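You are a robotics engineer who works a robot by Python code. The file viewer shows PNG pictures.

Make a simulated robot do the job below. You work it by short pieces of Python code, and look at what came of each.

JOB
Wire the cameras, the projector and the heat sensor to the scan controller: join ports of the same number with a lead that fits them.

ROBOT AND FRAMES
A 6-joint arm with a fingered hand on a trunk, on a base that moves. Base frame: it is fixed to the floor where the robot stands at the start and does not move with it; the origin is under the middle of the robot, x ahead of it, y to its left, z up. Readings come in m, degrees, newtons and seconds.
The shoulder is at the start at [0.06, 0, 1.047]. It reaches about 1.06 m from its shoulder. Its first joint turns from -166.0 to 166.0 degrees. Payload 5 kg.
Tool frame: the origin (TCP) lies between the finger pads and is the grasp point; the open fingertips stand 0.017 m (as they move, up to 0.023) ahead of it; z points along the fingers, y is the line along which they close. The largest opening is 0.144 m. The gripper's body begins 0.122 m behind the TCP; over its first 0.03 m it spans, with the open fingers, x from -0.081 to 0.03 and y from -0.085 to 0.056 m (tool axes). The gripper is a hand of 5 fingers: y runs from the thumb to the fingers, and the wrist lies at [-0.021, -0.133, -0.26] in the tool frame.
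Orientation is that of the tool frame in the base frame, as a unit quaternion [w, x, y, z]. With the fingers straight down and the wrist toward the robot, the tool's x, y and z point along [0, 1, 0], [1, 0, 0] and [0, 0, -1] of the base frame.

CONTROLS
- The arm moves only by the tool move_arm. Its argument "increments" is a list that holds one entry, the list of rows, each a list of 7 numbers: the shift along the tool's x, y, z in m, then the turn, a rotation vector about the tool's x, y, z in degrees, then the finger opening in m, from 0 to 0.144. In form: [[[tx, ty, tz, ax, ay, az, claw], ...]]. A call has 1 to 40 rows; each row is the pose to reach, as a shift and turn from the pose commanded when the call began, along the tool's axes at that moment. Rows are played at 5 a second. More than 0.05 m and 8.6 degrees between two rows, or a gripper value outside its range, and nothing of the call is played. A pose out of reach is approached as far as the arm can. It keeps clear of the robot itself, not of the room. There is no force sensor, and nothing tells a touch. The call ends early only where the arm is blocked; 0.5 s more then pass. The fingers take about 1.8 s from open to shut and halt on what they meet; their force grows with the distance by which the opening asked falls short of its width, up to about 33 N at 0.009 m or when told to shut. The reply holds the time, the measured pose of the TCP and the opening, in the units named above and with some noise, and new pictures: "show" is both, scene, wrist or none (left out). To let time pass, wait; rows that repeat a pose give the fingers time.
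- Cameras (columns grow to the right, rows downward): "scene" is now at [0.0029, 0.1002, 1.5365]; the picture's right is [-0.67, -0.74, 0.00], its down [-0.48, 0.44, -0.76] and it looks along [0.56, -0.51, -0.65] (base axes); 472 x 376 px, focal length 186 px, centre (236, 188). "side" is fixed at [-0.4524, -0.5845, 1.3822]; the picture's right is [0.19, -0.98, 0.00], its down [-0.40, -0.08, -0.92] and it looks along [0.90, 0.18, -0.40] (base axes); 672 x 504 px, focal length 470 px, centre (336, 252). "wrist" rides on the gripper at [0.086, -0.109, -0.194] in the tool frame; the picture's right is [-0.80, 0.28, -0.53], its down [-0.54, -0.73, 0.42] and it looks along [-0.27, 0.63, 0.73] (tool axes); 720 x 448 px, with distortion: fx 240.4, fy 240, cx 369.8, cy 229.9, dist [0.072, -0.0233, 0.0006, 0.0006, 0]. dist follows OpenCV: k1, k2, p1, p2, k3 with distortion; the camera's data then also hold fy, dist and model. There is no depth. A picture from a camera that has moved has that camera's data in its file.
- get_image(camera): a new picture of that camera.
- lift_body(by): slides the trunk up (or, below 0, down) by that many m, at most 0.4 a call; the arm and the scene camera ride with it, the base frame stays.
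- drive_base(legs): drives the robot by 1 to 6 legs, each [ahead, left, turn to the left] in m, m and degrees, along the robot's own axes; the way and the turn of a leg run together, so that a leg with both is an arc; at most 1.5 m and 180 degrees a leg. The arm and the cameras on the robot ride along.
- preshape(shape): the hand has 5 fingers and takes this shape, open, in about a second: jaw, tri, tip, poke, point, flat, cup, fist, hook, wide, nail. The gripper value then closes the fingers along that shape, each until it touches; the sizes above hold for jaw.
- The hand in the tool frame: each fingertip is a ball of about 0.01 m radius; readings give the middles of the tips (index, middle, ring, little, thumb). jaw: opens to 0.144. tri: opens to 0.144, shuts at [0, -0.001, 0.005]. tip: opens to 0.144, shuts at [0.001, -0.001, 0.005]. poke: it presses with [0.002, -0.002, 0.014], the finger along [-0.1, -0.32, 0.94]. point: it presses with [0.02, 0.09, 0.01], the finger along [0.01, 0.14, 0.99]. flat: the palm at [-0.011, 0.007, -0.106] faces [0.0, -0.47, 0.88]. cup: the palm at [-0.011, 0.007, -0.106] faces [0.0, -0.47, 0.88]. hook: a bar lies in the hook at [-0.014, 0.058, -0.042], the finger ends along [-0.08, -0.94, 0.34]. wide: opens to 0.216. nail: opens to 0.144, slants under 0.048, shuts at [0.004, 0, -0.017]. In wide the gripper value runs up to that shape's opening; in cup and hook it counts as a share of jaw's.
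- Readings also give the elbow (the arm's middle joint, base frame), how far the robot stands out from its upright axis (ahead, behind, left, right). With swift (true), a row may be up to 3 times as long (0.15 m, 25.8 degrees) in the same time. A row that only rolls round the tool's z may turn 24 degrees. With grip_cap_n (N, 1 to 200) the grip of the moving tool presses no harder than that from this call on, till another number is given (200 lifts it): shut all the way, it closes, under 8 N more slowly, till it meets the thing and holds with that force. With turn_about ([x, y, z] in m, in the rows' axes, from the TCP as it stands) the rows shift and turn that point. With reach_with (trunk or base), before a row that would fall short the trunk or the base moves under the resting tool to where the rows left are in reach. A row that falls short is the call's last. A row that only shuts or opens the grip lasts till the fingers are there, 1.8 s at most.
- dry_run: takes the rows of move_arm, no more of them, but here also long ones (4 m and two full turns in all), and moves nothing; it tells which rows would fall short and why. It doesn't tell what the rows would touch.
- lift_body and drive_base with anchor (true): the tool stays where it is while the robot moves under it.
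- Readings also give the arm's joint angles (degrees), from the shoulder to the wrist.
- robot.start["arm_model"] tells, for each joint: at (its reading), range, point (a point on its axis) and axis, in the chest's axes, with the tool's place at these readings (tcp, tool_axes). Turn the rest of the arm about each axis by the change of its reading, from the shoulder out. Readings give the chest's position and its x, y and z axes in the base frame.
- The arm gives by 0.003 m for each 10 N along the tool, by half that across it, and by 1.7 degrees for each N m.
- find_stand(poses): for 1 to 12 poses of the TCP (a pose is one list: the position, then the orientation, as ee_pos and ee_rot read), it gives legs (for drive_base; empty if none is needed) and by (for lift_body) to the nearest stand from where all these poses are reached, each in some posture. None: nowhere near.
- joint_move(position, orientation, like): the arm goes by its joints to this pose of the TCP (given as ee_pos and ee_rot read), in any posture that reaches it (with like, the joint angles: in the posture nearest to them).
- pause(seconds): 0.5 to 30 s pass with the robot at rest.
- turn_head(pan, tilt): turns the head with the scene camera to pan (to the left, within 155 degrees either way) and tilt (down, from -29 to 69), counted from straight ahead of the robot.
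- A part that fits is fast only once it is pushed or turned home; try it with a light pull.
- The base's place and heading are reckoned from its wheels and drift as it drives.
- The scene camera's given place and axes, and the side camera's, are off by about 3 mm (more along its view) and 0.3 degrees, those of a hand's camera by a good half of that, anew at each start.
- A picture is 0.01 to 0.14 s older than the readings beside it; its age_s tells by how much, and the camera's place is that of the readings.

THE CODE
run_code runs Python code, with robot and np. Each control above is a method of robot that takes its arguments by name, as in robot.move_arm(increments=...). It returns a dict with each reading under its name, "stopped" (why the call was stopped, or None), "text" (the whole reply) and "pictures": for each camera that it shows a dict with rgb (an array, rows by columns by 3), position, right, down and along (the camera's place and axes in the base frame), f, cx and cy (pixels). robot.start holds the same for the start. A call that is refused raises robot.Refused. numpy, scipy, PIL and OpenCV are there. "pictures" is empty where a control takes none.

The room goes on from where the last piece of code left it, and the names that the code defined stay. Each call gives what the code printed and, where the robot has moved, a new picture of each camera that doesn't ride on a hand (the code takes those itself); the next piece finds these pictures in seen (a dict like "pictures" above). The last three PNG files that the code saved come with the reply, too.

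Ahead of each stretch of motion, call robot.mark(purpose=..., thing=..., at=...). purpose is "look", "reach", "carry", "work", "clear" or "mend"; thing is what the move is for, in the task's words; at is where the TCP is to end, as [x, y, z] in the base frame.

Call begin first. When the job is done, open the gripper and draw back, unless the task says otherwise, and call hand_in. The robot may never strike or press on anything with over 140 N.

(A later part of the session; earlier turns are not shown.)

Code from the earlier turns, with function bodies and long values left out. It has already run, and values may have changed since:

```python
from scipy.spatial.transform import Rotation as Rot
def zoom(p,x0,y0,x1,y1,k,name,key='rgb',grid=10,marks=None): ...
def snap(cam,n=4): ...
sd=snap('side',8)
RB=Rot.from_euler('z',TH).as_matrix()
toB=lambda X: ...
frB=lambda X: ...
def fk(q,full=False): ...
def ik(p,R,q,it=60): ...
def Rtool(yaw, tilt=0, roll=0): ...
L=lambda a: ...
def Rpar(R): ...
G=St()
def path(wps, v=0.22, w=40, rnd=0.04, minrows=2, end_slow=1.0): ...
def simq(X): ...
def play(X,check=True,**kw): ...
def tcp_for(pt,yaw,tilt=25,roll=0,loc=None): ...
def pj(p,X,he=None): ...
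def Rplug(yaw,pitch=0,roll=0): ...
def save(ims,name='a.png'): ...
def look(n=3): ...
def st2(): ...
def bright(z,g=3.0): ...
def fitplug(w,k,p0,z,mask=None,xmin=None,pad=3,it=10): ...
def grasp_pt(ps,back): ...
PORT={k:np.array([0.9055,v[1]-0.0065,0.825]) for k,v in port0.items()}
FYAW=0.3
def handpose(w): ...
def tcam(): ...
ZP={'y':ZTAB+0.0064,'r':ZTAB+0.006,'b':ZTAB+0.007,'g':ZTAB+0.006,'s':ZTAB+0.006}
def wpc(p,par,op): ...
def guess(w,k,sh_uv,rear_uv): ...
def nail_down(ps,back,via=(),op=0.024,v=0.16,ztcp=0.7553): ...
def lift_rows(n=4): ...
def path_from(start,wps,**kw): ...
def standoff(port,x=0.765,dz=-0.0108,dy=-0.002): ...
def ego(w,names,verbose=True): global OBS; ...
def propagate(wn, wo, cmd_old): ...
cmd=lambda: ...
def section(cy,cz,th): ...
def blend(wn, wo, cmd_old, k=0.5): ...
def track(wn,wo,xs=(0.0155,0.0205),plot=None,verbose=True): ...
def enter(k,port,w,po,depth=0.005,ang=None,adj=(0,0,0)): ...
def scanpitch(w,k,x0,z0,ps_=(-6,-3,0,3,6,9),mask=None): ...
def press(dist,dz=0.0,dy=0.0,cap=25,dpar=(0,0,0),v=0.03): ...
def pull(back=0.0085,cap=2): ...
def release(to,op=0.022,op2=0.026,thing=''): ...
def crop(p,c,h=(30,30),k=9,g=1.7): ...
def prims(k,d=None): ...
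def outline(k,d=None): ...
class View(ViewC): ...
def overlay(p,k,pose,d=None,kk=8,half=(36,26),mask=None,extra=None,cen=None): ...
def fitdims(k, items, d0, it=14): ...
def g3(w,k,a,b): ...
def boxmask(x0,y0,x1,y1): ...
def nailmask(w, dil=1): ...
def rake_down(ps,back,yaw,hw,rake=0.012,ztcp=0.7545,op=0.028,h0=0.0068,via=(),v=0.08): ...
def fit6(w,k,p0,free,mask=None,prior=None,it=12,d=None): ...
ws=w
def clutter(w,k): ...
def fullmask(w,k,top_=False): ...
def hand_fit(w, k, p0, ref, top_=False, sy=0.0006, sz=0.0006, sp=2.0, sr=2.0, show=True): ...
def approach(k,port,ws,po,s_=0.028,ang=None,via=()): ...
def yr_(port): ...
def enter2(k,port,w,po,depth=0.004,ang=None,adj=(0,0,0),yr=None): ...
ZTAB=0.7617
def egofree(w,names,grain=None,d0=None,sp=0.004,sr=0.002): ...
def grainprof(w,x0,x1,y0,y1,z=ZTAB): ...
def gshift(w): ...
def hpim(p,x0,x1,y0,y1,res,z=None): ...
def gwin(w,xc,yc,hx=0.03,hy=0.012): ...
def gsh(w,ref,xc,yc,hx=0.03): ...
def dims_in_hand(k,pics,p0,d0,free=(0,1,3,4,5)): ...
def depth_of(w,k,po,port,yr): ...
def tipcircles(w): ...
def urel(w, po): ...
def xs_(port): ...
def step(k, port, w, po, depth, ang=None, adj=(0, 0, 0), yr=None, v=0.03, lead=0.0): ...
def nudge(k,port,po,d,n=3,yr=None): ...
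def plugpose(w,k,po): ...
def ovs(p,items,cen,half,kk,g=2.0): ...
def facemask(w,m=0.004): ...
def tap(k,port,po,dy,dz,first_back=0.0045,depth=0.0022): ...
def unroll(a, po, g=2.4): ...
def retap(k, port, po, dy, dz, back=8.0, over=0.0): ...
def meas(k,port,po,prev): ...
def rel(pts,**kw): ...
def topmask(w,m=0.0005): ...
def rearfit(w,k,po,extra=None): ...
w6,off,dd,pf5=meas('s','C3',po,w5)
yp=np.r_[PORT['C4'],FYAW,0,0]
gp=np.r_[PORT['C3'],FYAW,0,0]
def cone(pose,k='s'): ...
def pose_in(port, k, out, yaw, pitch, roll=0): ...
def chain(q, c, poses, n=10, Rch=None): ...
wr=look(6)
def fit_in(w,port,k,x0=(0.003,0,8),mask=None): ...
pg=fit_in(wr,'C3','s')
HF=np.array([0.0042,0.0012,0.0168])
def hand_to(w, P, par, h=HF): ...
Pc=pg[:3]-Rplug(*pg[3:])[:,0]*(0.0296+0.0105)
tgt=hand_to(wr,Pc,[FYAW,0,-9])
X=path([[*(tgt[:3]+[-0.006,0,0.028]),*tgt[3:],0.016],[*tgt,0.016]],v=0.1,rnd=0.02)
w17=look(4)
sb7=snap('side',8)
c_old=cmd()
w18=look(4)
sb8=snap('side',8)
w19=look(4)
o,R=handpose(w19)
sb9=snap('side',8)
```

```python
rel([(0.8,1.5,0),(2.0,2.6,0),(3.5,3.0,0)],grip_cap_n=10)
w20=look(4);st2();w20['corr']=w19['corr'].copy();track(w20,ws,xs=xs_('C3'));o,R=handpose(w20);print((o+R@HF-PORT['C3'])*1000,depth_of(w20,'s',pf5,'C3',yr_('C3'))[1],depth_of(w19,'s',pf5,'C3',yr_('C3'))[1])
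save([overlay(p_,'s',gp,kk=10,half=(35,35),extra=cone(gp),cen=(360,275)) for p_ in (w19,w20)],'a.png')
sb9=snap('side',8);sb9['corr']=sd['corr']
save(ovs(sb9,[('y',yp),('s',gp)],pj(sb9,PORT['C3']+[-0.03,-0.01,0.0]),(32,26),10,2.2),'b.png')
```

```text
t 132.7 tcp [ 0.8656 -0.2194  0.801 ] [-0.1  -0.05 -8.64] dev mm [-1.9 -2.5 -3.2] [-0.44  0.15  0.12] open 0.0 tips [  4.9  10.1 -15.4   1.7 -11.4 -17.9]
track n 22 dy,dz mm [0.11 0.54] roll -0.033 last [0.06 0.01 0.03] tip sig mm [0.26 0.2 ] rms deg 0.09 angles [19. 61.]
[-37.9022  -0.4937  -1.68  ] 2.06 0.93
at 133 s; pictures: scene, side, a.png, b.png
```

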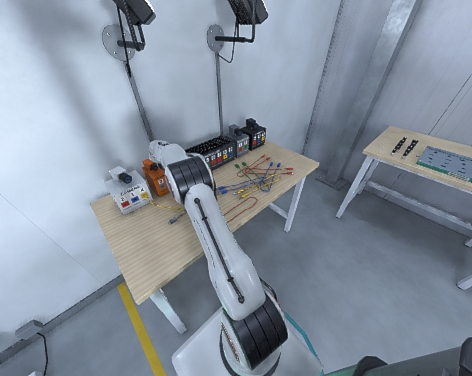

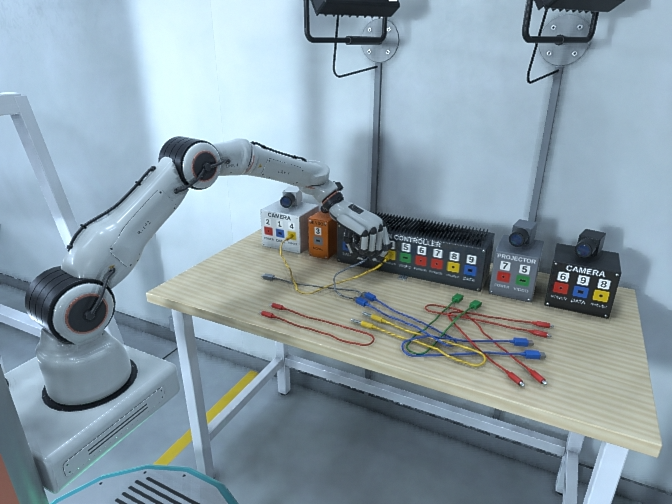

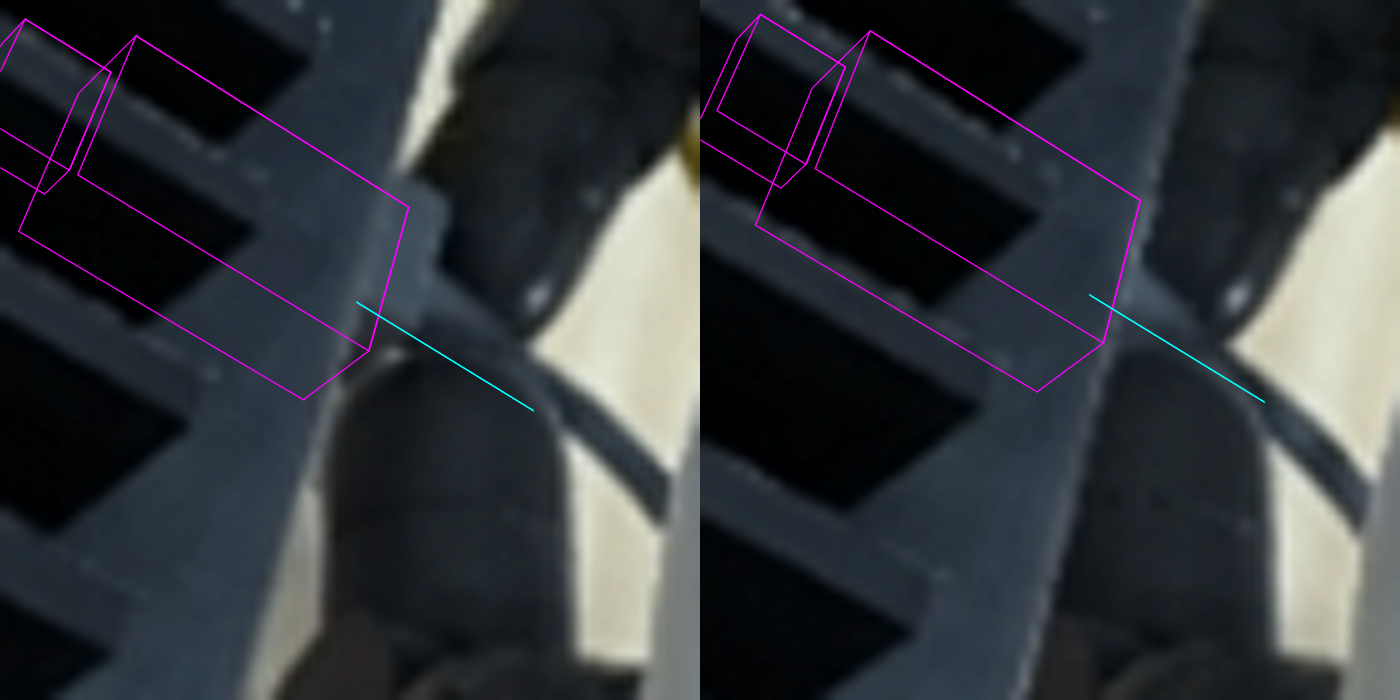

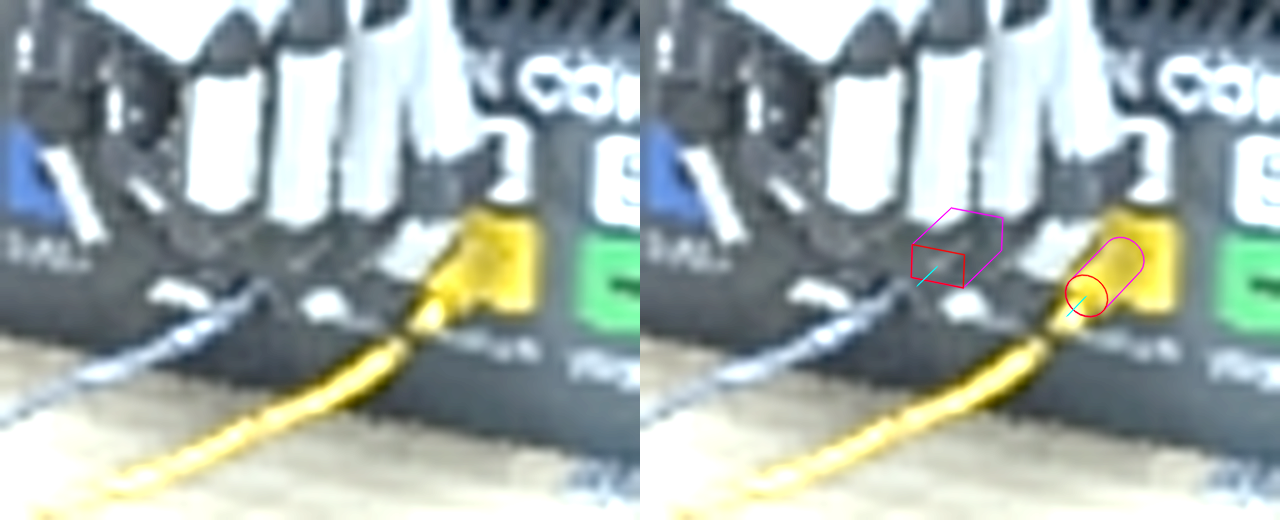

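```python
rel([(1.0,0.4,0.7),(2.0,0.8,1.4)])
w21=look(4);st2();w21['corr']=w20['corr'].copy();track(w21,ws,xs=xs_('C3'));o,R=handpose(w21);print((o+R@HF-PORT['C3'])*1000,depth_of(w21,'s',pf5,'C3',yr_('C3'))[1])
save([overlay(p_,'s',gp,kk=10,half=(35,35),extra=cone(gp),cen=(360,275)) for p_ in (w20,w21)],'a.png')
```

```text
t 133.3 tcp [ 0.8652 -0.2203  0.8028] [-0.28  0.02 -8.63] dev mm [-4.3 -4.1 -2.8] [-0.61  0.21  0.13] open 0.0 tips [  4.9  10.1 -15.4   1.7 -11.4 -17.9]
track n 23 dy,dz mm [ 0.2  -1.38] roll -0.005 last [-0.11  0.04 -0.08] tip sig mm [0.27 0.22] rms deg 0.085 angles [19. 64.]
[-38.3305  -1.1425  -1.263 ] 1.94
at 133 s; pictures: scene, side, a.png
```

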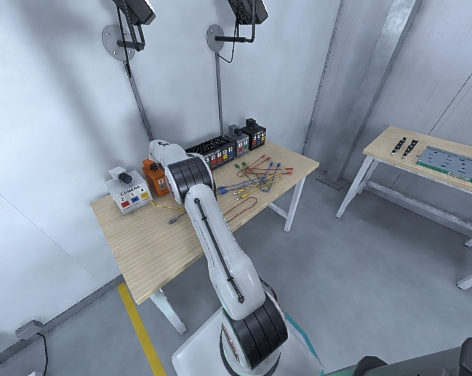

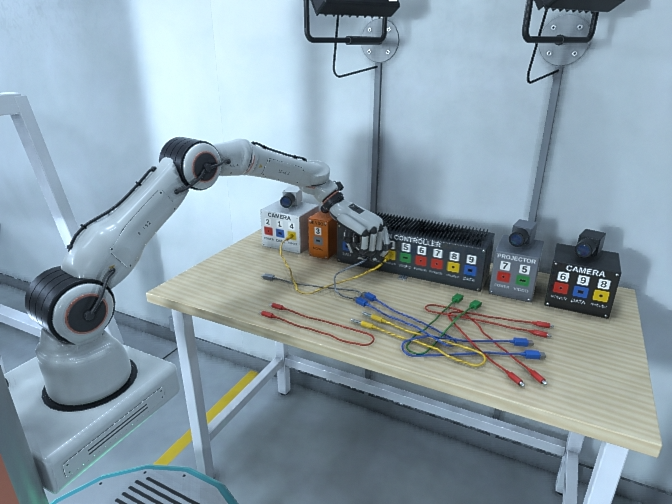

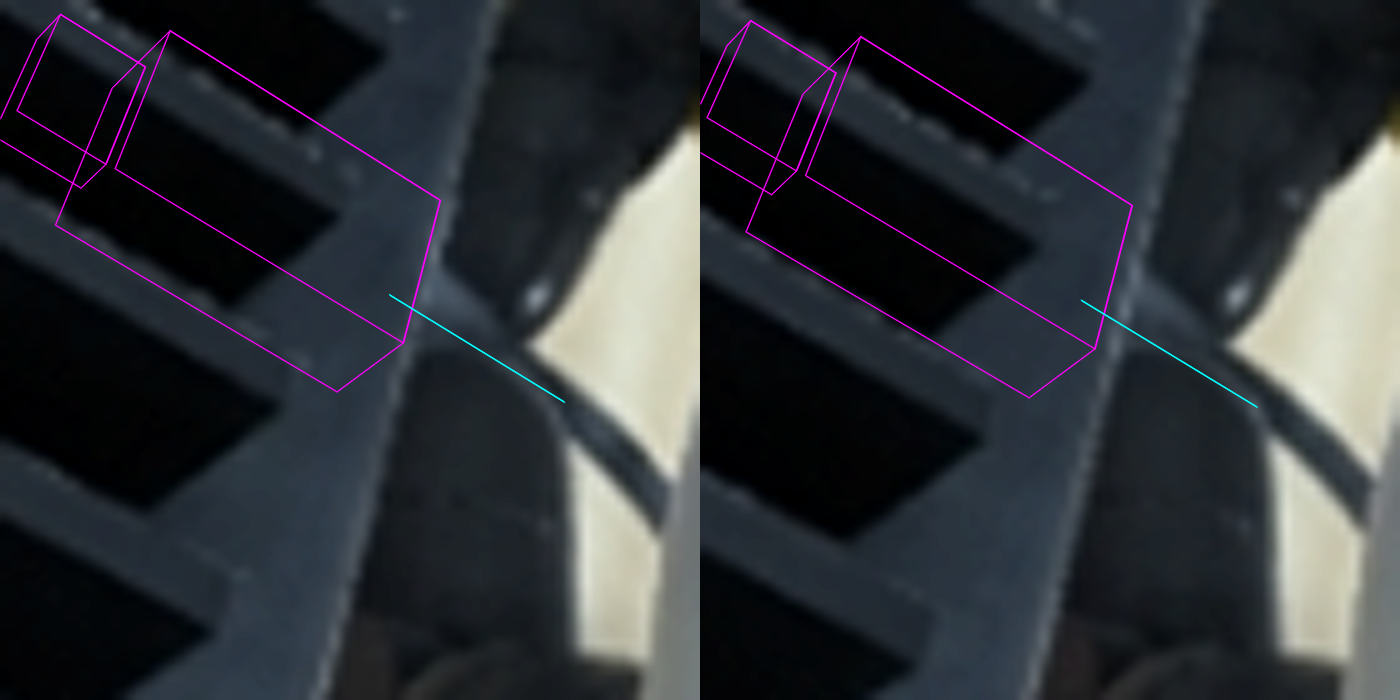

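```python
rel([(-3.0,-2.0,-0.7),(-5.5,-3.0,-1.0),(-8,-3.0,-1.0),(-10.5,-3.0,-1.0),(-12,-3.0,-1.0)],grip_cap_n=4)
w22=look(4);st2();w22['corr']=w21['corr'].copy();track(w22,ws,xs=xs_('C3'));o,R=handpose(w22);print((o+R@HF-PORT['C3'])*1000,depth_of(w22,'s',pf5,'C3',yr_('C3'))[1])
save([overlay(p_,'s',gp,kk=10,half=(35,35),extra=cone(gp),cen=(360,275)) for p_ in (w18,w22)],'a.png')
```

```text
t 134.8 tcp [ 0.862  -0.2192  0.8044] [ 0.38 -0.14 -8.84] dev mm [ 4.4 -0.  -0.2] [ 0.05  0.06 -0.08] open 0.0 tips [  4.9  10.1 -15.4   4.3 -13.2 -18.2]
track n 23 dy,dz mm [-1.24 -0.1 ] roll -0.033 last [ 0.02  0.03 -0.08] tip sig mm [0.27 0.21] rms deg 0.088 angles [19. 64.]
[-41.5228  -1.3429   0.3286] 1.28
at 135 s; pictures: scene, side, a.png
```

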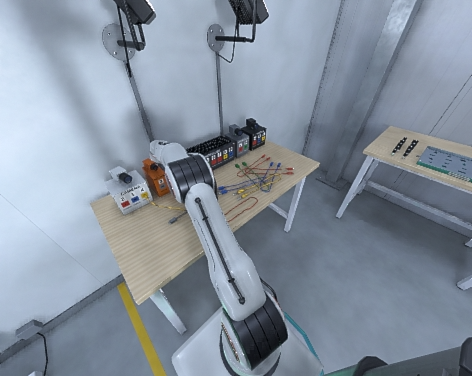

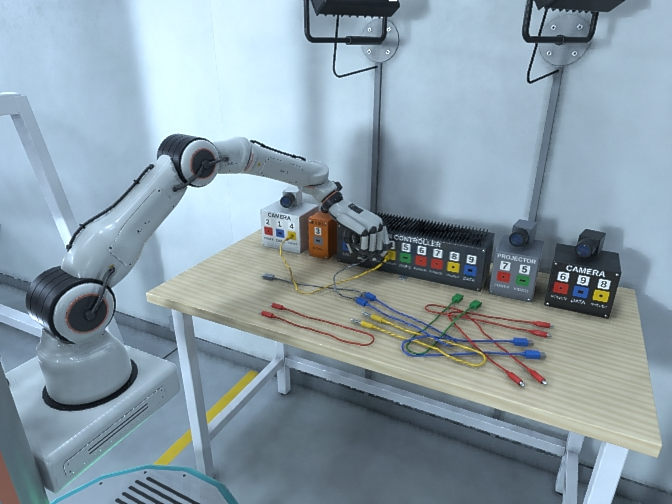

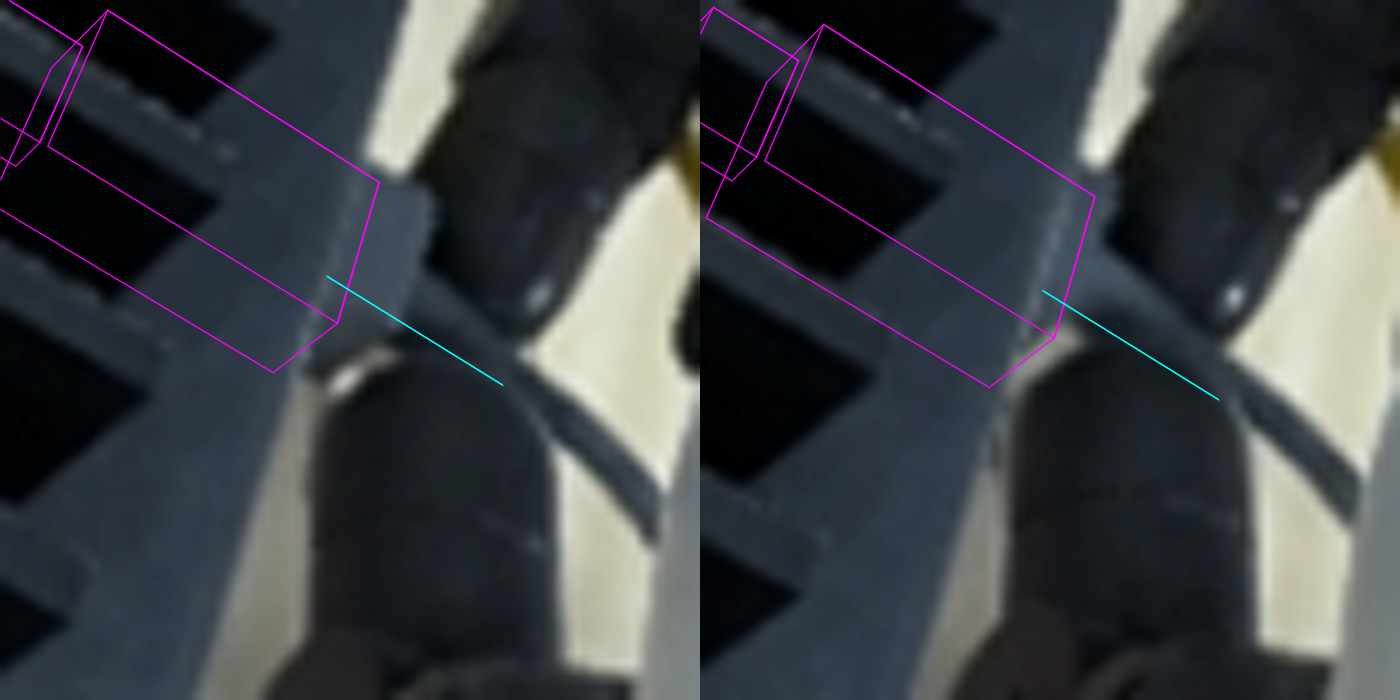

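```python
wr=release(np.array([0.795,-0.18,0.85,14,0,0]),op=0.016,op2=0.026,thing='grey lead, controller port 3')
wr=look(6);egofree(wr,['C1','C2','C5','C6'])
pg=fit_in(wr,'C3','s',(0.001,0,3))
save([overlay(wr,'s',gp,kk=12,half=(35,30),extra=cone(gp)),overlay(wr,'s',pg,kk=12,half=(35,30),extra=cone(pg))],'a.png')
```

```text
t 137.6 tcp [ 0.7966 -0.1794  0.8504] [13.98 -0.09 -0.01] dev mm [1.6 0.6 0.4] [-0.02 -0.09 -0.01] open 0.0241 tips [  3.4  22.8 -15.9   3.1 -24.1 -18.1]
84 corr [ 0.08  0.72 -1.07] [-0.11 -0.    0.05] sig [0.4835 0.3248 0.6685] res [ 0.6 -0.4 -1.2  1.1 -0.1 -0.4  1.3 -1. ]
C3 out mm 0.32 yaw,pitch [0.8 1.4] sg [0.09 0.56 0.74] (2.62, 3.26)
at 138 s; pictures: scene, side, a.png
```

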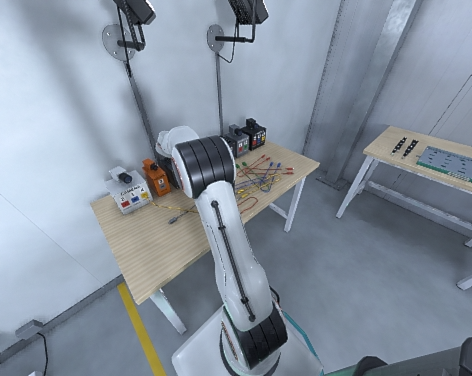

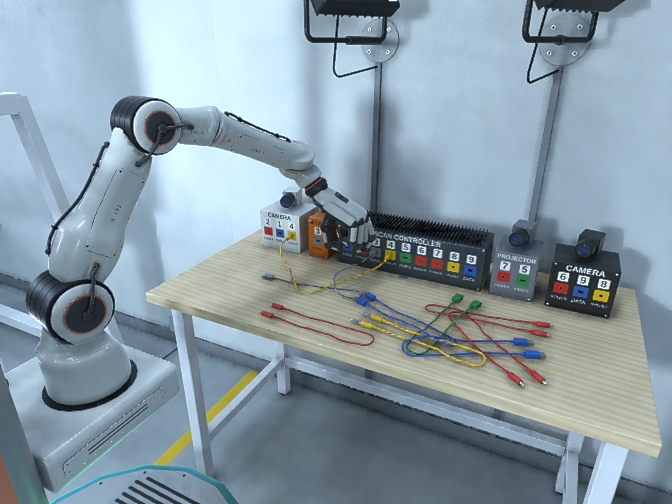

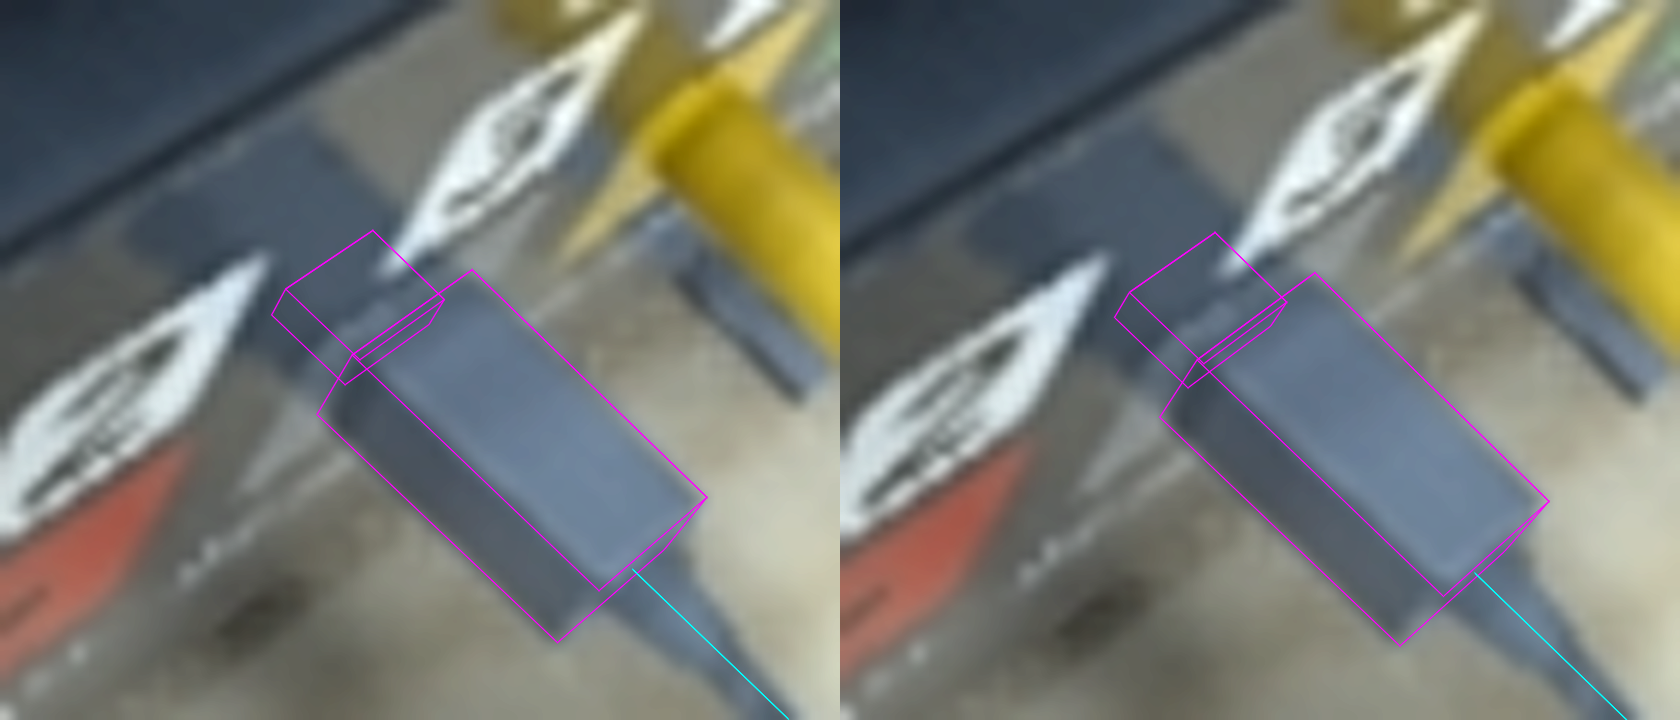

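```python
for cz in (0.86,0.82,0.78):
    tl=0;c=np.array([0.111,0.0844,cz]);print('chest',cz)
    P=[cmd(),cmd(),[0.718,0.03,0.83,90,tl,0],[0.718,0.03,0.757,90,tl,0],[0.78,-0.025,0.81,0,tl,0],[0.885,-0.025,0.81,0,tl,0],[0.8,-0.025,0.85,10,0,0],[0.587,-0.085,0.757,83,tl,0],[0.78,-0.17,0.81,0,tl,-8],[0.885,-0.17,0.81,0,tl,-8],[0.8,-0.17,0.85,10,0,0],[0.545,-0.085,0.757,87,tl,0],[0.78,0.16,0.81,0,tl,-10],[0.885,0.16,0.81,0,tl,-10],[0.8,0.15,0.85,10,0,0],[0.74,-0.27,0.757,65,tl,0]]
    for p_,o in zip(P[1:],chain(G.q.copy(),c,P)): print('  ',np.round(p_,2).tolist(),o[0],o[1:])
print(G.r['text'])
```

```text
chest 0.86
   [0.8, -0.18, 0.85, 14.0, 0.0, 0.0] [13, 24, 0, 79, -58, 74, 55] (np.float64(0.0001), np.float64(0.095), 11)
   [0.72, 0.03, 0.83, 90.0, 0.0, 0.0] [10, -2, 0, 115, 3, 36, -28] (np.float64(0.0), np.float64(0.066), 13)
   [0.72, 0.03, 0.76, 90.0, 0.0, 0.0] [10, 3, 0, 121, 11, 24, -31] (np.float64(0.0001), np.float64(0.048), 1)
   [0.78, -0.02, 0.81, 0.0, 0.0, 0.0] [-3, 25, 0, 83, -65, 92, 76] (np.float64(0.0001), np.float64(0.047), 27)
   [0.88, -0.02, 0.81, 0.0, 0.0, 0.0] [-2, 46, 0, 51, -70, 104, 63] (np.float64(0.0), np.float64(0.058), 4)
   [0.8, -0.02, 0.85, 10.0, 0.0, 0.0] [-2, 24, 0, 80, -64, 88, 66] (np.float64(0.0), np.float64(0.064), 4)
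   [0.59, -0.08, 0.76, 83.0, 0.0, 0.0] [31, -11, 0, 135, 28, 30, -60] (np.float64(0.0001), np.float64(0.046), 29)
   [0.78, -0.17, 0.81, 0.0, 0.0, -8.0] [8, 27, 0, 83, -72, 83, 76] (np.float64(0.0001), np.float64(0.038), 30)
   [0.88, -0.17, 0.81, 0.0, 0.0, -8.0] [7, 47, 0, 51, -74, 95, 63] (np.float64(0.0), np.float64(0.061), 4)
   [0.8, -0.17, 0.85, 10.0, 0.0, 0.0] [12, 26, 0, 77, -60, 79, 57] (np.float64(0.0), np.float64(0.066), 4)
   [0.55, -0.08, 0.76, 87.0, 0.0, 0.0] [37, -16, 0, 140, 32, 36, -74] (np.float64(0.0001), np.float64(0.048), 25)
   [0.78, 0.16, 0.81, 0.0, 0.0, -10.0] [-24, 35, 0, 72, -81, 116, 80] (np.float64(0.0001), np.float64(0.036), 46)
   [0.88, 0.16, 0.81, 0.0, 0.0, -10.0] [-20, 61, 0, 28, -94, 133, 54] (np.float64(0.0001), np.float64(0.026), 8)
   [0.8, 0.15, 0.85, 10.0, 0.0, 0.0] [-19, 29, 0, 72, -69, 104, 71] (np.float64(0.0), np.float64(0.036), 9)
   [0.74, -0.27, 0.76, 65.0, 0.0, 0.0] [35, 21, 0, 98, 7, 30, -30] (np.float64(0.0001), np.float64(0.061), 23)
chest 0.82
   [0.8, -0.18, 0.85, 14.0, 0.0, 0.0] [13, 23, 0, 75, -58, 79, 50] (np.float64(0.0), np.float64(0.089), 17)
   [0.72, 0.03, 0.83, 90.0, 0.0, 0.0] [10, -4, 0, 111, -1, 42, -27] (np.float64(0.0), np.float64(0.077), 12)
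   [0.72, 0.03, 0.76, 90.0, 0.0, 0.0] [10, 0, 0, 118, 6, 30, -28] (np.float64(0.0001), np.float64(0.061), 1)
   [0.78, -0.02, 0.81, 0.0, 0.0, 0.0] [-3, 24, 0, 79, -67, 97, 71] (np.float64(0.0001), np.float64(0.059), 23)
   [0.88, -0.02, 0.81, 0.0, 0.0, 0.0] [-2, 46, 0, 44, -73, 110, 56] (np.float64(0.0), np.float64(0.05), 5)
   [0.8, -0.02, 0.85, 10.0, 0.0, 0.0] [-2, 23, 0, 75, -66, 94, 60] (np.float64(0.0), np.float64(0.056), 4)
   [0.59, -0.08, 0.76, 83.0, 0.0, 0.0] [31, -15, 0, 132, 20, 36, -55] (np.float64(0.0001), np.float64(0.057), 24)
   [0.78, -0.17, 0.81, 0.0, 0.0, -8.0] [8, 26, 0, 80, -72, 87, 70] (np.float64(0.0001), np.float64(0.05), 25)
   [0.88, -0.17, 0.81, 0.0, 0.0, -8.0] [7, 47, 0, 46, -76, 100, 56] (np.float64(0.0), np.float64(0.053), 5)
   [0.8, -0.17, 0.85, 10.0, 0.0, 0.0] [12, 25, 0, 72, -61, 84, 52] (np.float64(0.0), np.float64(0.059), 4)
   [0.55, -0.08, 0.76, 87.0, 0.0, 0.0] [37, -20, 0, 136, 24, 43, -69] (np.float64(0.0001), np.float64(0.059), 21)
   [0.78, 0.16, 0.81, 0.0, 0.0, -10.0] [-24, 34, 0, 68, -84, 121, 73] (np.float64(0.0001), np.float64(0.046), 38)
   [0.88, 0.16, 0.81, 0.0, 0.0, -10.0] [-20, 69, 0, 7, -110, 150, 32] (np.float64(0.003), np.float64(0.006), 20)
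   [0.8, 0.15, 0.85, 10.0, 0.0, 0.0] [-19, 29, 0, 67, -72, 110, 64] (np.float64(0.2133), np.float64(0.01), 61)
   [0.74, -0.27, 0.76, 65.0, 0.0, 0.0] [35, 18, 0, 95, 3, 36, -29] (np.float64(0.0001), np.float64(0.071), 20)
chest 0.78
   [0.8, -0.18, 0.85, 14.0, 0.0, 0.0] [13, 23, 0, 69, -59, 85, 44] (np.float64(0.0), np.float64(0.083), 22)
   [0.72, 0.03, 0.83, 90.0, 0.0, 0.0] [10, -5, 0, 106, -4, 49, -28] (np.float64(0.0), np.float64(0.088), 11)
   [0.72, 0.03, 0.76, 90.0, 0.0, 0.0] [10, -2, 0, 114, 2, 37, -28] (np.float64(0.0001), np.float64(0.072), 1)
   [0.78, -0.02, 0.81, 0.0, 0.0, 0.0] [-3, 23, 0, 75, -69, 103, 65] (np.float64(0.0001), np.float64(0.067), 20)
   [0.88, -0.02, 0.81, 0.0, 0.0, 0.0] [-2, 48, 0, 35, -77, 119, 48] (np.float64(0.0), np.float64(0.037), 6)
   [0.8, -0.02, 0.85, 10.0, 0.0, 0.0] [-2, 23, 0, 70, -68, 100, 54] (np.float64(0.0), np.float64(0.045), 6)
   [0.59, -0.08, 0.76, 83.0, 0.0, 0.0] [31, -17, 0, 128, 14, 43, -51] (np.float64(0.0001), np.float64(0.067), 21)
   [0.78, -0.17, 0.81, 0.0, 0.0, -8.0] [8, 25, 0, 76, -73, 92, 64] (np.float64(0.0001), np.float64(0.061), 21)
   [0.88, -0.17, 0.81, 0.0, 0.0, -8.0] [7, 49, 0, 38, -78, 106, 49] (np.float64(0.0), np.float64(0.042), 6)
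   [0.8, -0.17, 0.85, 10.0, 0.0, 0.0] [12, 25, 0, 66, -62, 90, 46] (np.float64(0.0), np.float64(0.049), 5)
   [0.55, -0.08, 0.76, 87.0, 0.0, 0.0] [37, -22, 0, 132, 18, 49, -65] (np.float64(0.0001), np.float64(0.066), 19)
   [0.78, 0.16, 0.81, 0.0, 0.0, -10.0] [-24, 34, 0, 63, -89, 127, 66] (np.float64(0.0001), np.float64(0.057), 33)
   [0.88, 0.16, 0.81, 0.0, 0.0, -10.0] [-20, 58, 0, 22, -100, 140, 44] (np.float64(0.0215), np.float64(0.002), 10)
   [0.8, 0.15, 0.85, 10.0, 0.0, 0.0] [-19, 29, 0, 61, -76, 117, 57] (np.float64(0.0231), np.float64(0.012), 10)
   [0.74, -0.27, 0.76, 65.0, 0.0, 0.0] [35, 17, 0, 91, 0, 42, -28] (np.float64(0.0001), np.float64(0.083), 18)
t: 137.6
ee_pos: [0.7168, -0.3893, 0.8495]
ee_rot: [0.001, 1.0, -0.015, 0.0]
opening: 0.0241
shape: nail
fingertips: [[0.0034, 0.0228, -0.0159], [-0.012, -0.0061, -0.0673], [-0.0348, -0.0096, -0.0781], [-0.0519, -0.012, -0.0877], [0.0031, -0.0241, -0.0181]]
joint angles: [13.5, 27.7, 0.0, 86.6, -58.3, 63.7, 66.3]
elbow: [0.3606, -0.0612, 1.2437]
joints allow a turn about the tool's z of: [70.0, -40.0]
trunk travel left (down, up): [-0.356, 0.234]
robot x, y, heading: [0.1302, 0.0495, -16.0]
stands out: [0.759, 0.319, 0.319, 0.342]
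chest position: [0.1317, 0.0508, 0.9472]
chest axes: [[0.9612, -0.2758, -0.0013], [0.2758, 0.9612, 0.0001], [0.0012, -0.0005, 1.0]]
head pan, tilt: [-42.3, 40.7]
at 138 s; pictures: none, as the robot has not moved
```

```python
def chestF():
    return toB(G.r['chest position']),RB.T@np.array(G.r['chest axes']).T
def ik_branch(x,q):
    c,Rch=chestF();best=None
    for dq in ([0,0,0],[40,0,-40],[-40,0,40],[90,-20,-100],[-90,20,100]):
        q0=q.copy();q0[4:]+=dq;q0[5]=max(q0[5],25)
        qn,e,sv=ik(Rch.T@(x[:3]-c),Rch.T@Rtool(*x[3:6]),q0,80)
        if e<3e-4 and qn[5]>0:
            d=np.abs(qn-q).sum()
            if best is None or d<best[0]: best=(d,qn)
    if best is None: raise Exception('no ik %s'%x)
    return best[1]
def jpath(wps,v=0.22,w=70,rnd=0.04,end_slow=1.0,verbose=True):
    # positions follow the rounded way; the three wrist joints run evenly between the waypoints
    c,Rch=chestF();P=[np.r_[G.cp,G.cpar,G.copen]]+[np.array(a,float) for a in wps];q=G.q.copy();A=[];Q=[]
    for x in P: q=ik_branch(x,q);Q.append(q);A.append(np.r_[x[:3],q[4:],x[6]])
    Y=path_from(A[0],A[1:],v=v,w=w,rnd=rnd,end_slow=end_slow);q=Q[0].copy();X=[];yaw=P[0][3]
    for y in Y:
        q[4:]=y[3:6];pt=Rch.T@(y[:3]-c)
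        for it in range(20):
            p1,R1,pts,axs=fk(q,True);e=pt-p1
            if np.linalg.norm(e)<2e-5: break
            J=np.cross(axs[:3],p1-pts[:3]).T;q[[0,1,3]]+=np.degrees(np.linalg.solve(J.T@J+1e-6*np.eye(3),J.T@e))
        pr=Rpar(Rch@R1);pr[0]+=360*np.round((yaw-pr[0])/360);yaw=pr[0];X.append(np.r_[y[:3],pr,y[6]])
    X=np.array(X);X[-1]=P[-1]
    st=np.vstack([P[0],X]);dr=[np.degrees(Rot.from_matrix(Rtool(*a[3:6]).T@Rtool(*b[3:6])).magnitude()) for a,b in zip(st[:-1],st[1:])]
    if max(dr)>8.3 or np.linalg.norm(np.diff(st[:,:3],axis=0),axis=1).max()>0.049: return jpath(wps,v*0.9,w*0.85,rnd,end_slow,verbose)
    if verbose: print('rows',len(X),'max turn',round(max(dr),1),'tilt',X[:,4].min().round(),X[:,4].max().round(),'roll',X[:,5].min().round(),X[:,5].max().round(),simq(X))
    return X
ps0=np.array([0.718,0.05,ZP['s'],90,0,0])
hov=tcp_for(grasp_pt(ps0,0.022),90,0,0,np.array([0.004,-0.0012,0]));hov[2]=0.80
X=jpath([wpc(hov+[0.005,-0.03,0.04],[80,0,0],0.026),wpc(hov,[90,0,0],0.026)],rnd=0.05)
print(X.round(3))
```

```text
rows 15 max turn 8.1 tilt -1.0 2.0 roll -0.0 8.0 {'err': np.float64(0.0), 'smin': np.float64(0.035), 'dq': array([1., 3., 0., 4., 7., 5., 9.]), 'q': array([ 11.,   7.,   0., 123.,  22.,  17., -39.]), 'lo': array([ 11.,   5.,   0.,  87., -58.,  17., -39.]), 'hi': array([ 15.,  28.,   0., 123.,  22.,  64.,  66.])}
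[[ 0.793 -0.176  0.85  15.511 -0.213  0.679  0.026]
 [ 0.789 -0.165  0.849 20.059 -0.634  2.568  0.026]
 [ 0.781 -0.147  0.848 27.422 -0.734  5.076  0.026]
 [ 0.773 -0.127  0.847 35.328 -0.257  6.921  0.026]
 [ 0.765 -0.108  0.846 43.188  0.55   7.827  0.026]
 [ 0.757 -0.088  0.845 50.887  1.394  7.789  0.026]
 [ 0.749 -0.069  0.844 58.317  1.996  6.881  0.026]
 [ 0.741 -0.05   0.843 65.395  2.127  5.254  0.026]
 [ 0.734 -0.031  0.841 71.857  1.774  3.365  0.026]
 [ 0.727 -0.014  0.837 77.479  1.124  1.685  0.026]
 [ 0.723 -0.     0.83  82.156  0.448  0.517  0.026]
 [ 0.72   0.01   0.819 85.687  0.184  0.138  0.026]
 [ 0.719  0.018  0.809 88.112  0.091  0.056  0.026]
 [ 0.718  0.022  0.803 89.532 -0.043 -0.021  0.026]
 [ 0.718  0.024  0.801 90.    -0.1   -0.05   0.026]]
at 138 s; pictures: none, as the robot has not moved
```

```python
hov[2]=0.805
X=jpath([wpc(hov+[0.005,-0.03,0.035],[80,0,0],0.026),wpc(hov,[90,0,0],0.026)],rnd=0.05)
robot.mark(purpose='reach',thing='grey lead, second plug',at=L(frB([hov[0],hov[1],0.755])))
play(X);wh=look(6);st2()
save([bright(zoom(wh,0,0,720,448,2,None,grid=20),1.2)],'b.png')
save([overlay(wh,'s',ps0,kk=10,half=(45,35),extra=cone(ps0))],'a.png')
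```

```text
rows 15 max turn 8.0 tilt -1.0 2.0 roll -0.0 8.0 {'err': np.float64(0.0), 'smin': np.float64(0.037), 'dq': array([1., 3., 0., 4., 7., 5., 9.]), 'q': array([ 11.,   6.,   0., 123.,  20.,  18., -38.]), 'lo': array([ 11.,   5.,   0.,  87., -58.,  18., -38.]), 'hi': array([ 15.,  28.,   0., 123.,  20.,  64.,  66.])}
t 141.1 tcp [0.7194 0.0238 0.8061] [90.    0.12 -0.24] dev mm [1.3 0.1 0.1] [ 0.    0.22 -0.19] open 0.0244 tips [  3.4  22.8 -15.9   3.1 -24.1 -18.1]
at 141 s; pictures: scene, side, b.png, a.png
```

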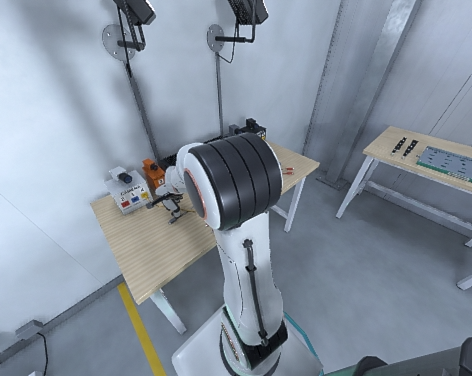

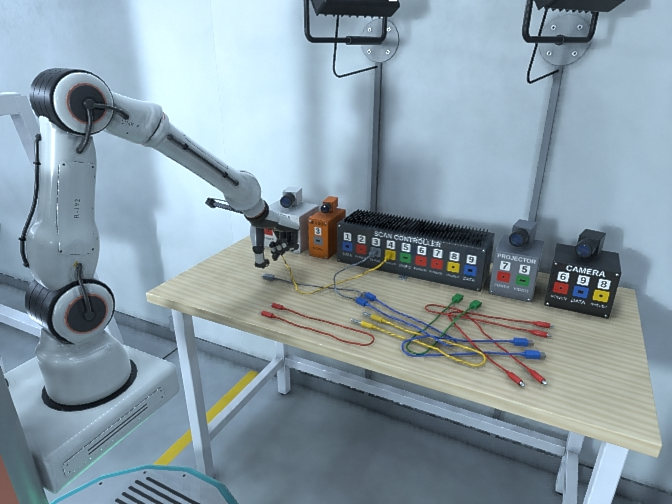

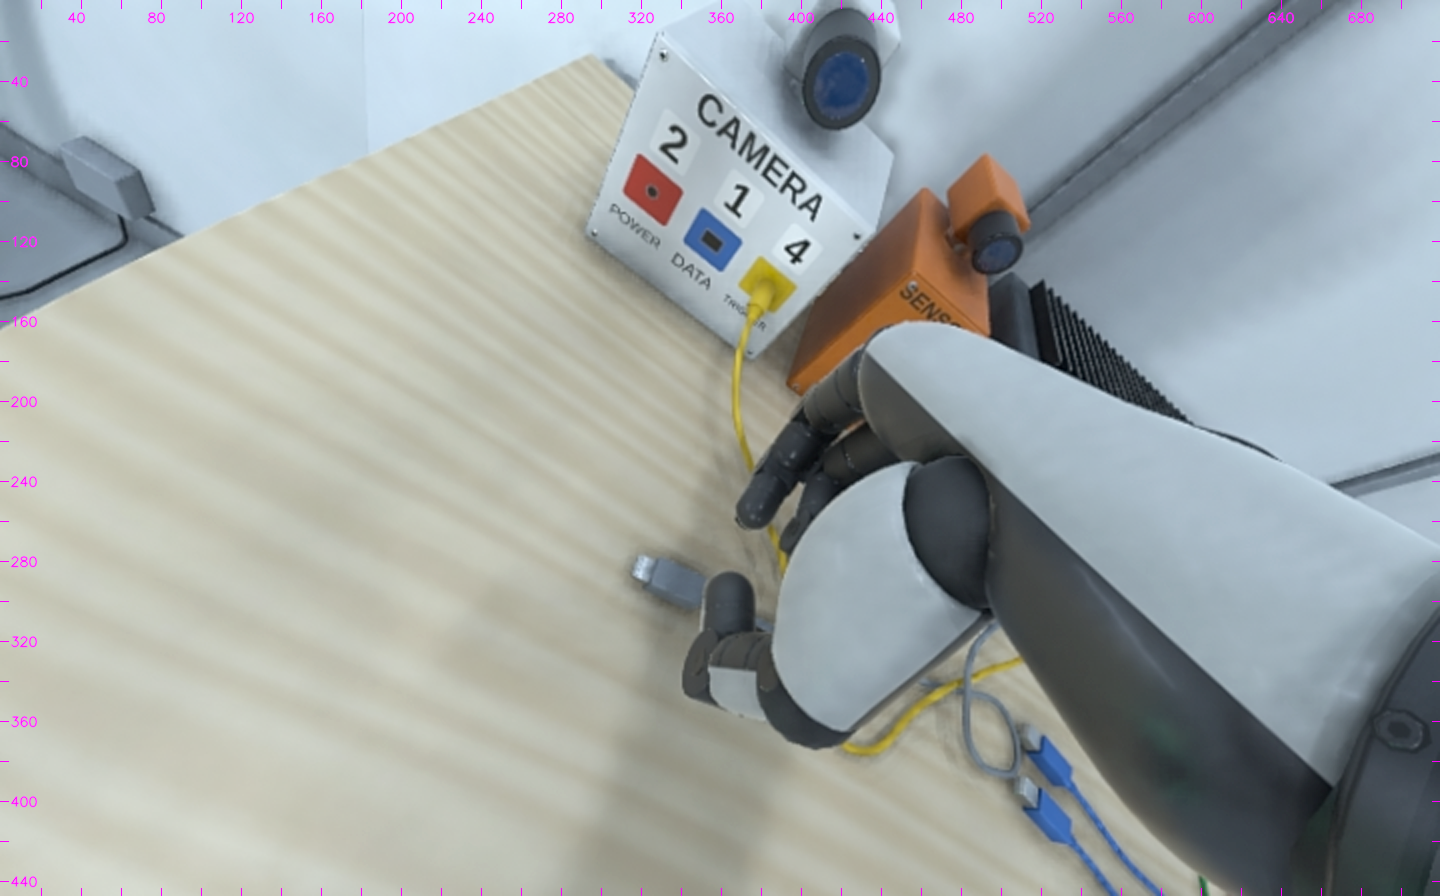

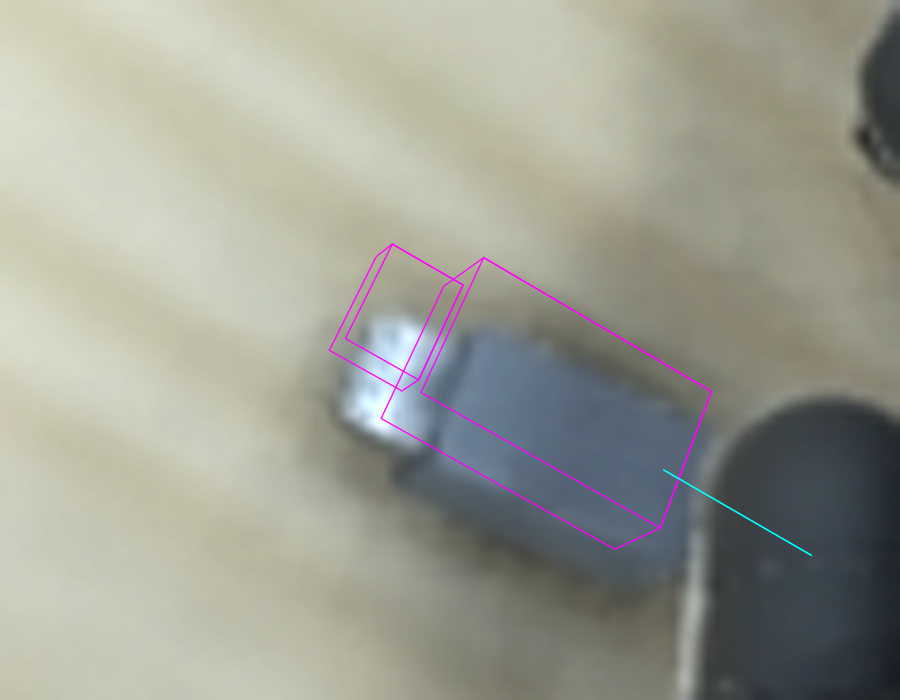

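```python
egofree(wh,['L2','L1'],sp=0.0015,sr=0.002)
p0=ps0.copy();p0[:2]+=[-0.005,-0.003];p0[3]=94
for i in range(2): p0,rm=fitplug(wh,'s',p0,ZP['s'],mask=nailmask(wh)|clutter(wh,'s'))
ps=p0;print(ps,rm)
yl=np.r_[PORT['L4'],FYAW,0,0]
save([overlay(wh,'s',ps,kk=12,half=(30,25),extra=cone(ps)),overlay(wh,'y',yl,kk=12,half=(25,25),extra=cone(yl,'y'))],'a.png')
print((handpose(wh)[0]-G.cp)*1000)
save([crop(wh,(520,385),(35,45),9,1.3),crop(wh,pj(wh,PORT['L1']),(45,45),9,1.3)],'b.png')
```

```text
85 corr [0.76 0.81 0.3 ] [ 0.03 -0.02  0.01] sig [0.8101 0.6331 0.7053] res [ 0.2 -0.  -0.2 -0. ]
[ 0.7133  0.0477  0.767  95.1165  0.      0.    ] (2.57, 4.52)
[2.1747 1.021  0.3895]
at 141 s; pictures: a.png, b.png
```

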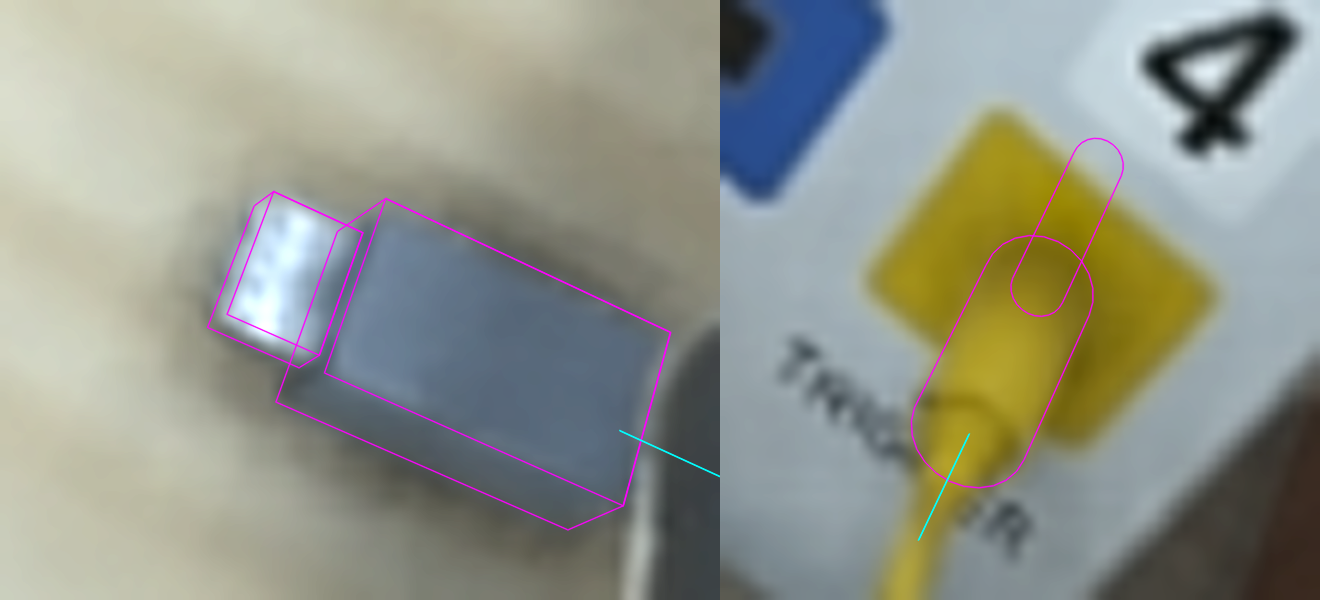

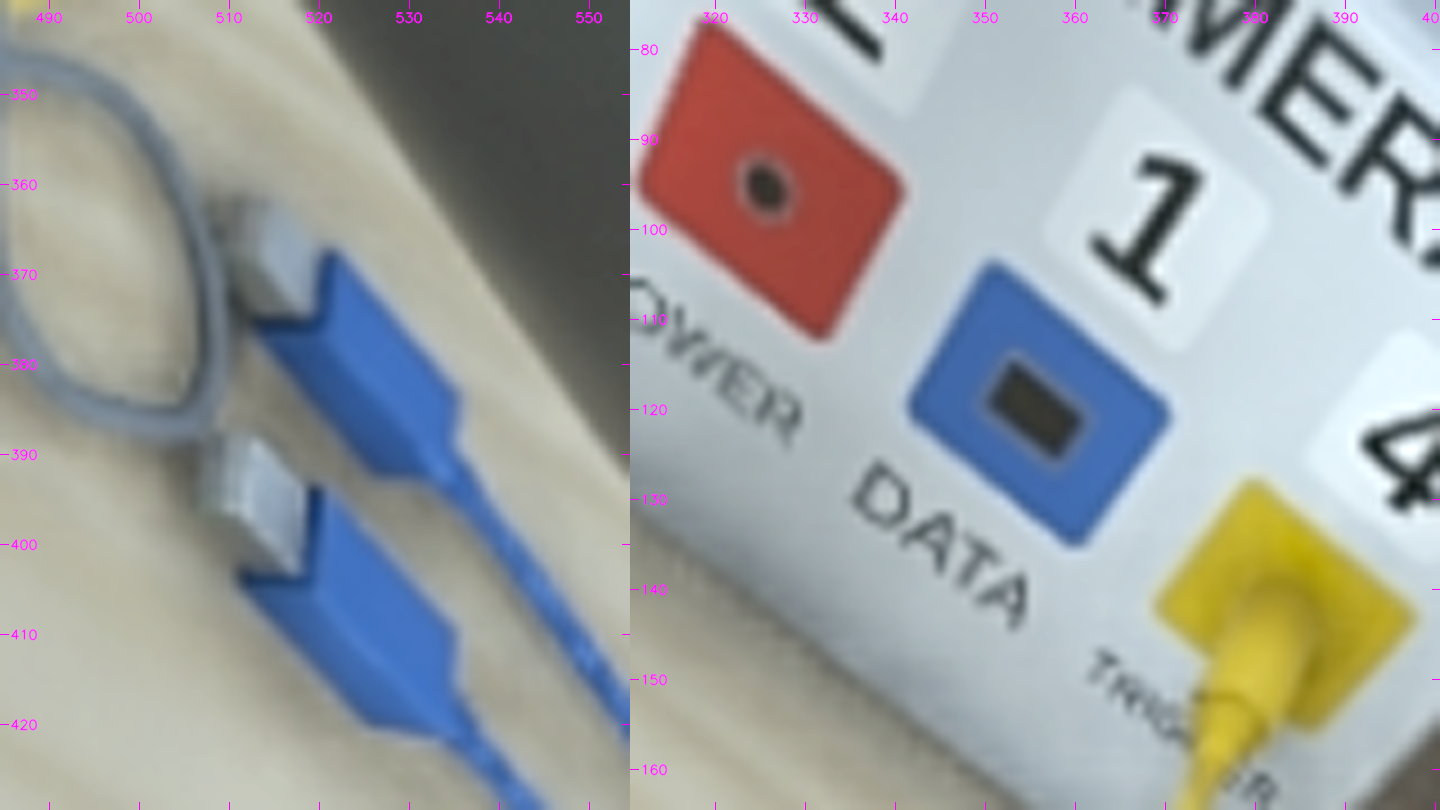

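```python
def down_to(w,ps,back,hz,op,hy=0.0018,roll=0,over=0.0,v=0.1):
    # hz: true height of the hand's origin at the end; the pinch point comes over the plug's axis
    g=grasp_pt(ps,back);h=np.array([0.0042,hy,g[2]-hz]);t=hand_to(w,g,[ps[3],0,roll],h);t[2]-=over
    X1=path([[*(t[:3]+[0,0,0.022]),*t[3:],op],[*(t[:3]+[0,0,0.007]),*t[3:],op]],v=v,rnd=0.01,end_slow=0.4)
    return np.vstack([X1]+[[*(t[:3]+[0,0,h_]),*t[3:],op] for h_ in (0.003,0)])
X=down_to(wh,ps,0.023,0.7539,0.024,over=0.001);print(X[-1],len(X),simq(X))
play(X);wg0=look(3);st2()
play([np.r_[cmd(),0.0]],grip_cap_n=5);wg=look(4);st2();egofree(wg,['L2','L1'],sp=0.0015,sr=0.002);print(handpose(wg)[0])
ZB_=ZTAB-handpose(wg)[0][2];print('ZB',ZB_)
po=hand_fit(wg,'s',np.array([0.027,0.002,0.0132,0,0,0]),(0.0132,0,0),sz=0.0003,sp=0.5,sr=0.5);save([G.ov],'a.png')
print('urel',urel(wg,po))
```

```text
[ 0.7153  0.0197  0.7525 95.0994 -0.2455  0.2128  0.024 ] 7 {'err': np.float64(0.0001), 'smin': np.float64(0.03), 'dq': array([ 1.,  2.,  0.,  0.,  8.,  1., 11.]), 'q': array([ 13.,  12.,   0., 124.,  49.,  15., -71.]), 'lo': array([ 11.,   7.,   0., 123.,  22.,  15., -71.]), 'hi': array([ 13.,  12.,   0., 124.,  49.,  18., -39.])}
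t 142.7 tcp [0.717  0.0196 0.7544] [95.06 -0.06 -0.08] dev mm [ 1.7 -0.2  1.9] [-0.04  0.18 -0.29] open 0.0251 tips [  3.1  22.5 -16.4   2.9 -22.8 -18. ]
t 143.8 tcp [0.717  0.0198 0.7539] [95.04 -0.03 -0.07] dev mm [1.7 0.1 1.4] [-0.06  0.21 -0.28] open 0.0133 tips [  3.7  15.4 -17.4   3.4 -17.8 -17.7]
87 corr [0.05 1.38 0.75] [ 0.06 -0.02  0.03] sig [0.7728 0.6099 0.6437] res [ 0.2 -0.3 -0.2  0.2]
[0.7172 0.0215 0.7546]
ZB 0.007101458583203879
in hand [26.96  2.24 13.16] [ 1.04 -0.07  0.09] pinch [ 1.83 13.19] tip [35.77  2.4  13.15] sg [0.3 0.1 0.1] (2.7, 4.46)
urel (np.float64(0.01108444533074826), array([[ 0.0035, -0.017 ,  0.0163],
       [ 0.0023,  0.0182,  0.0178]]))
at 144 s; pictures: scene, side, a.png
```

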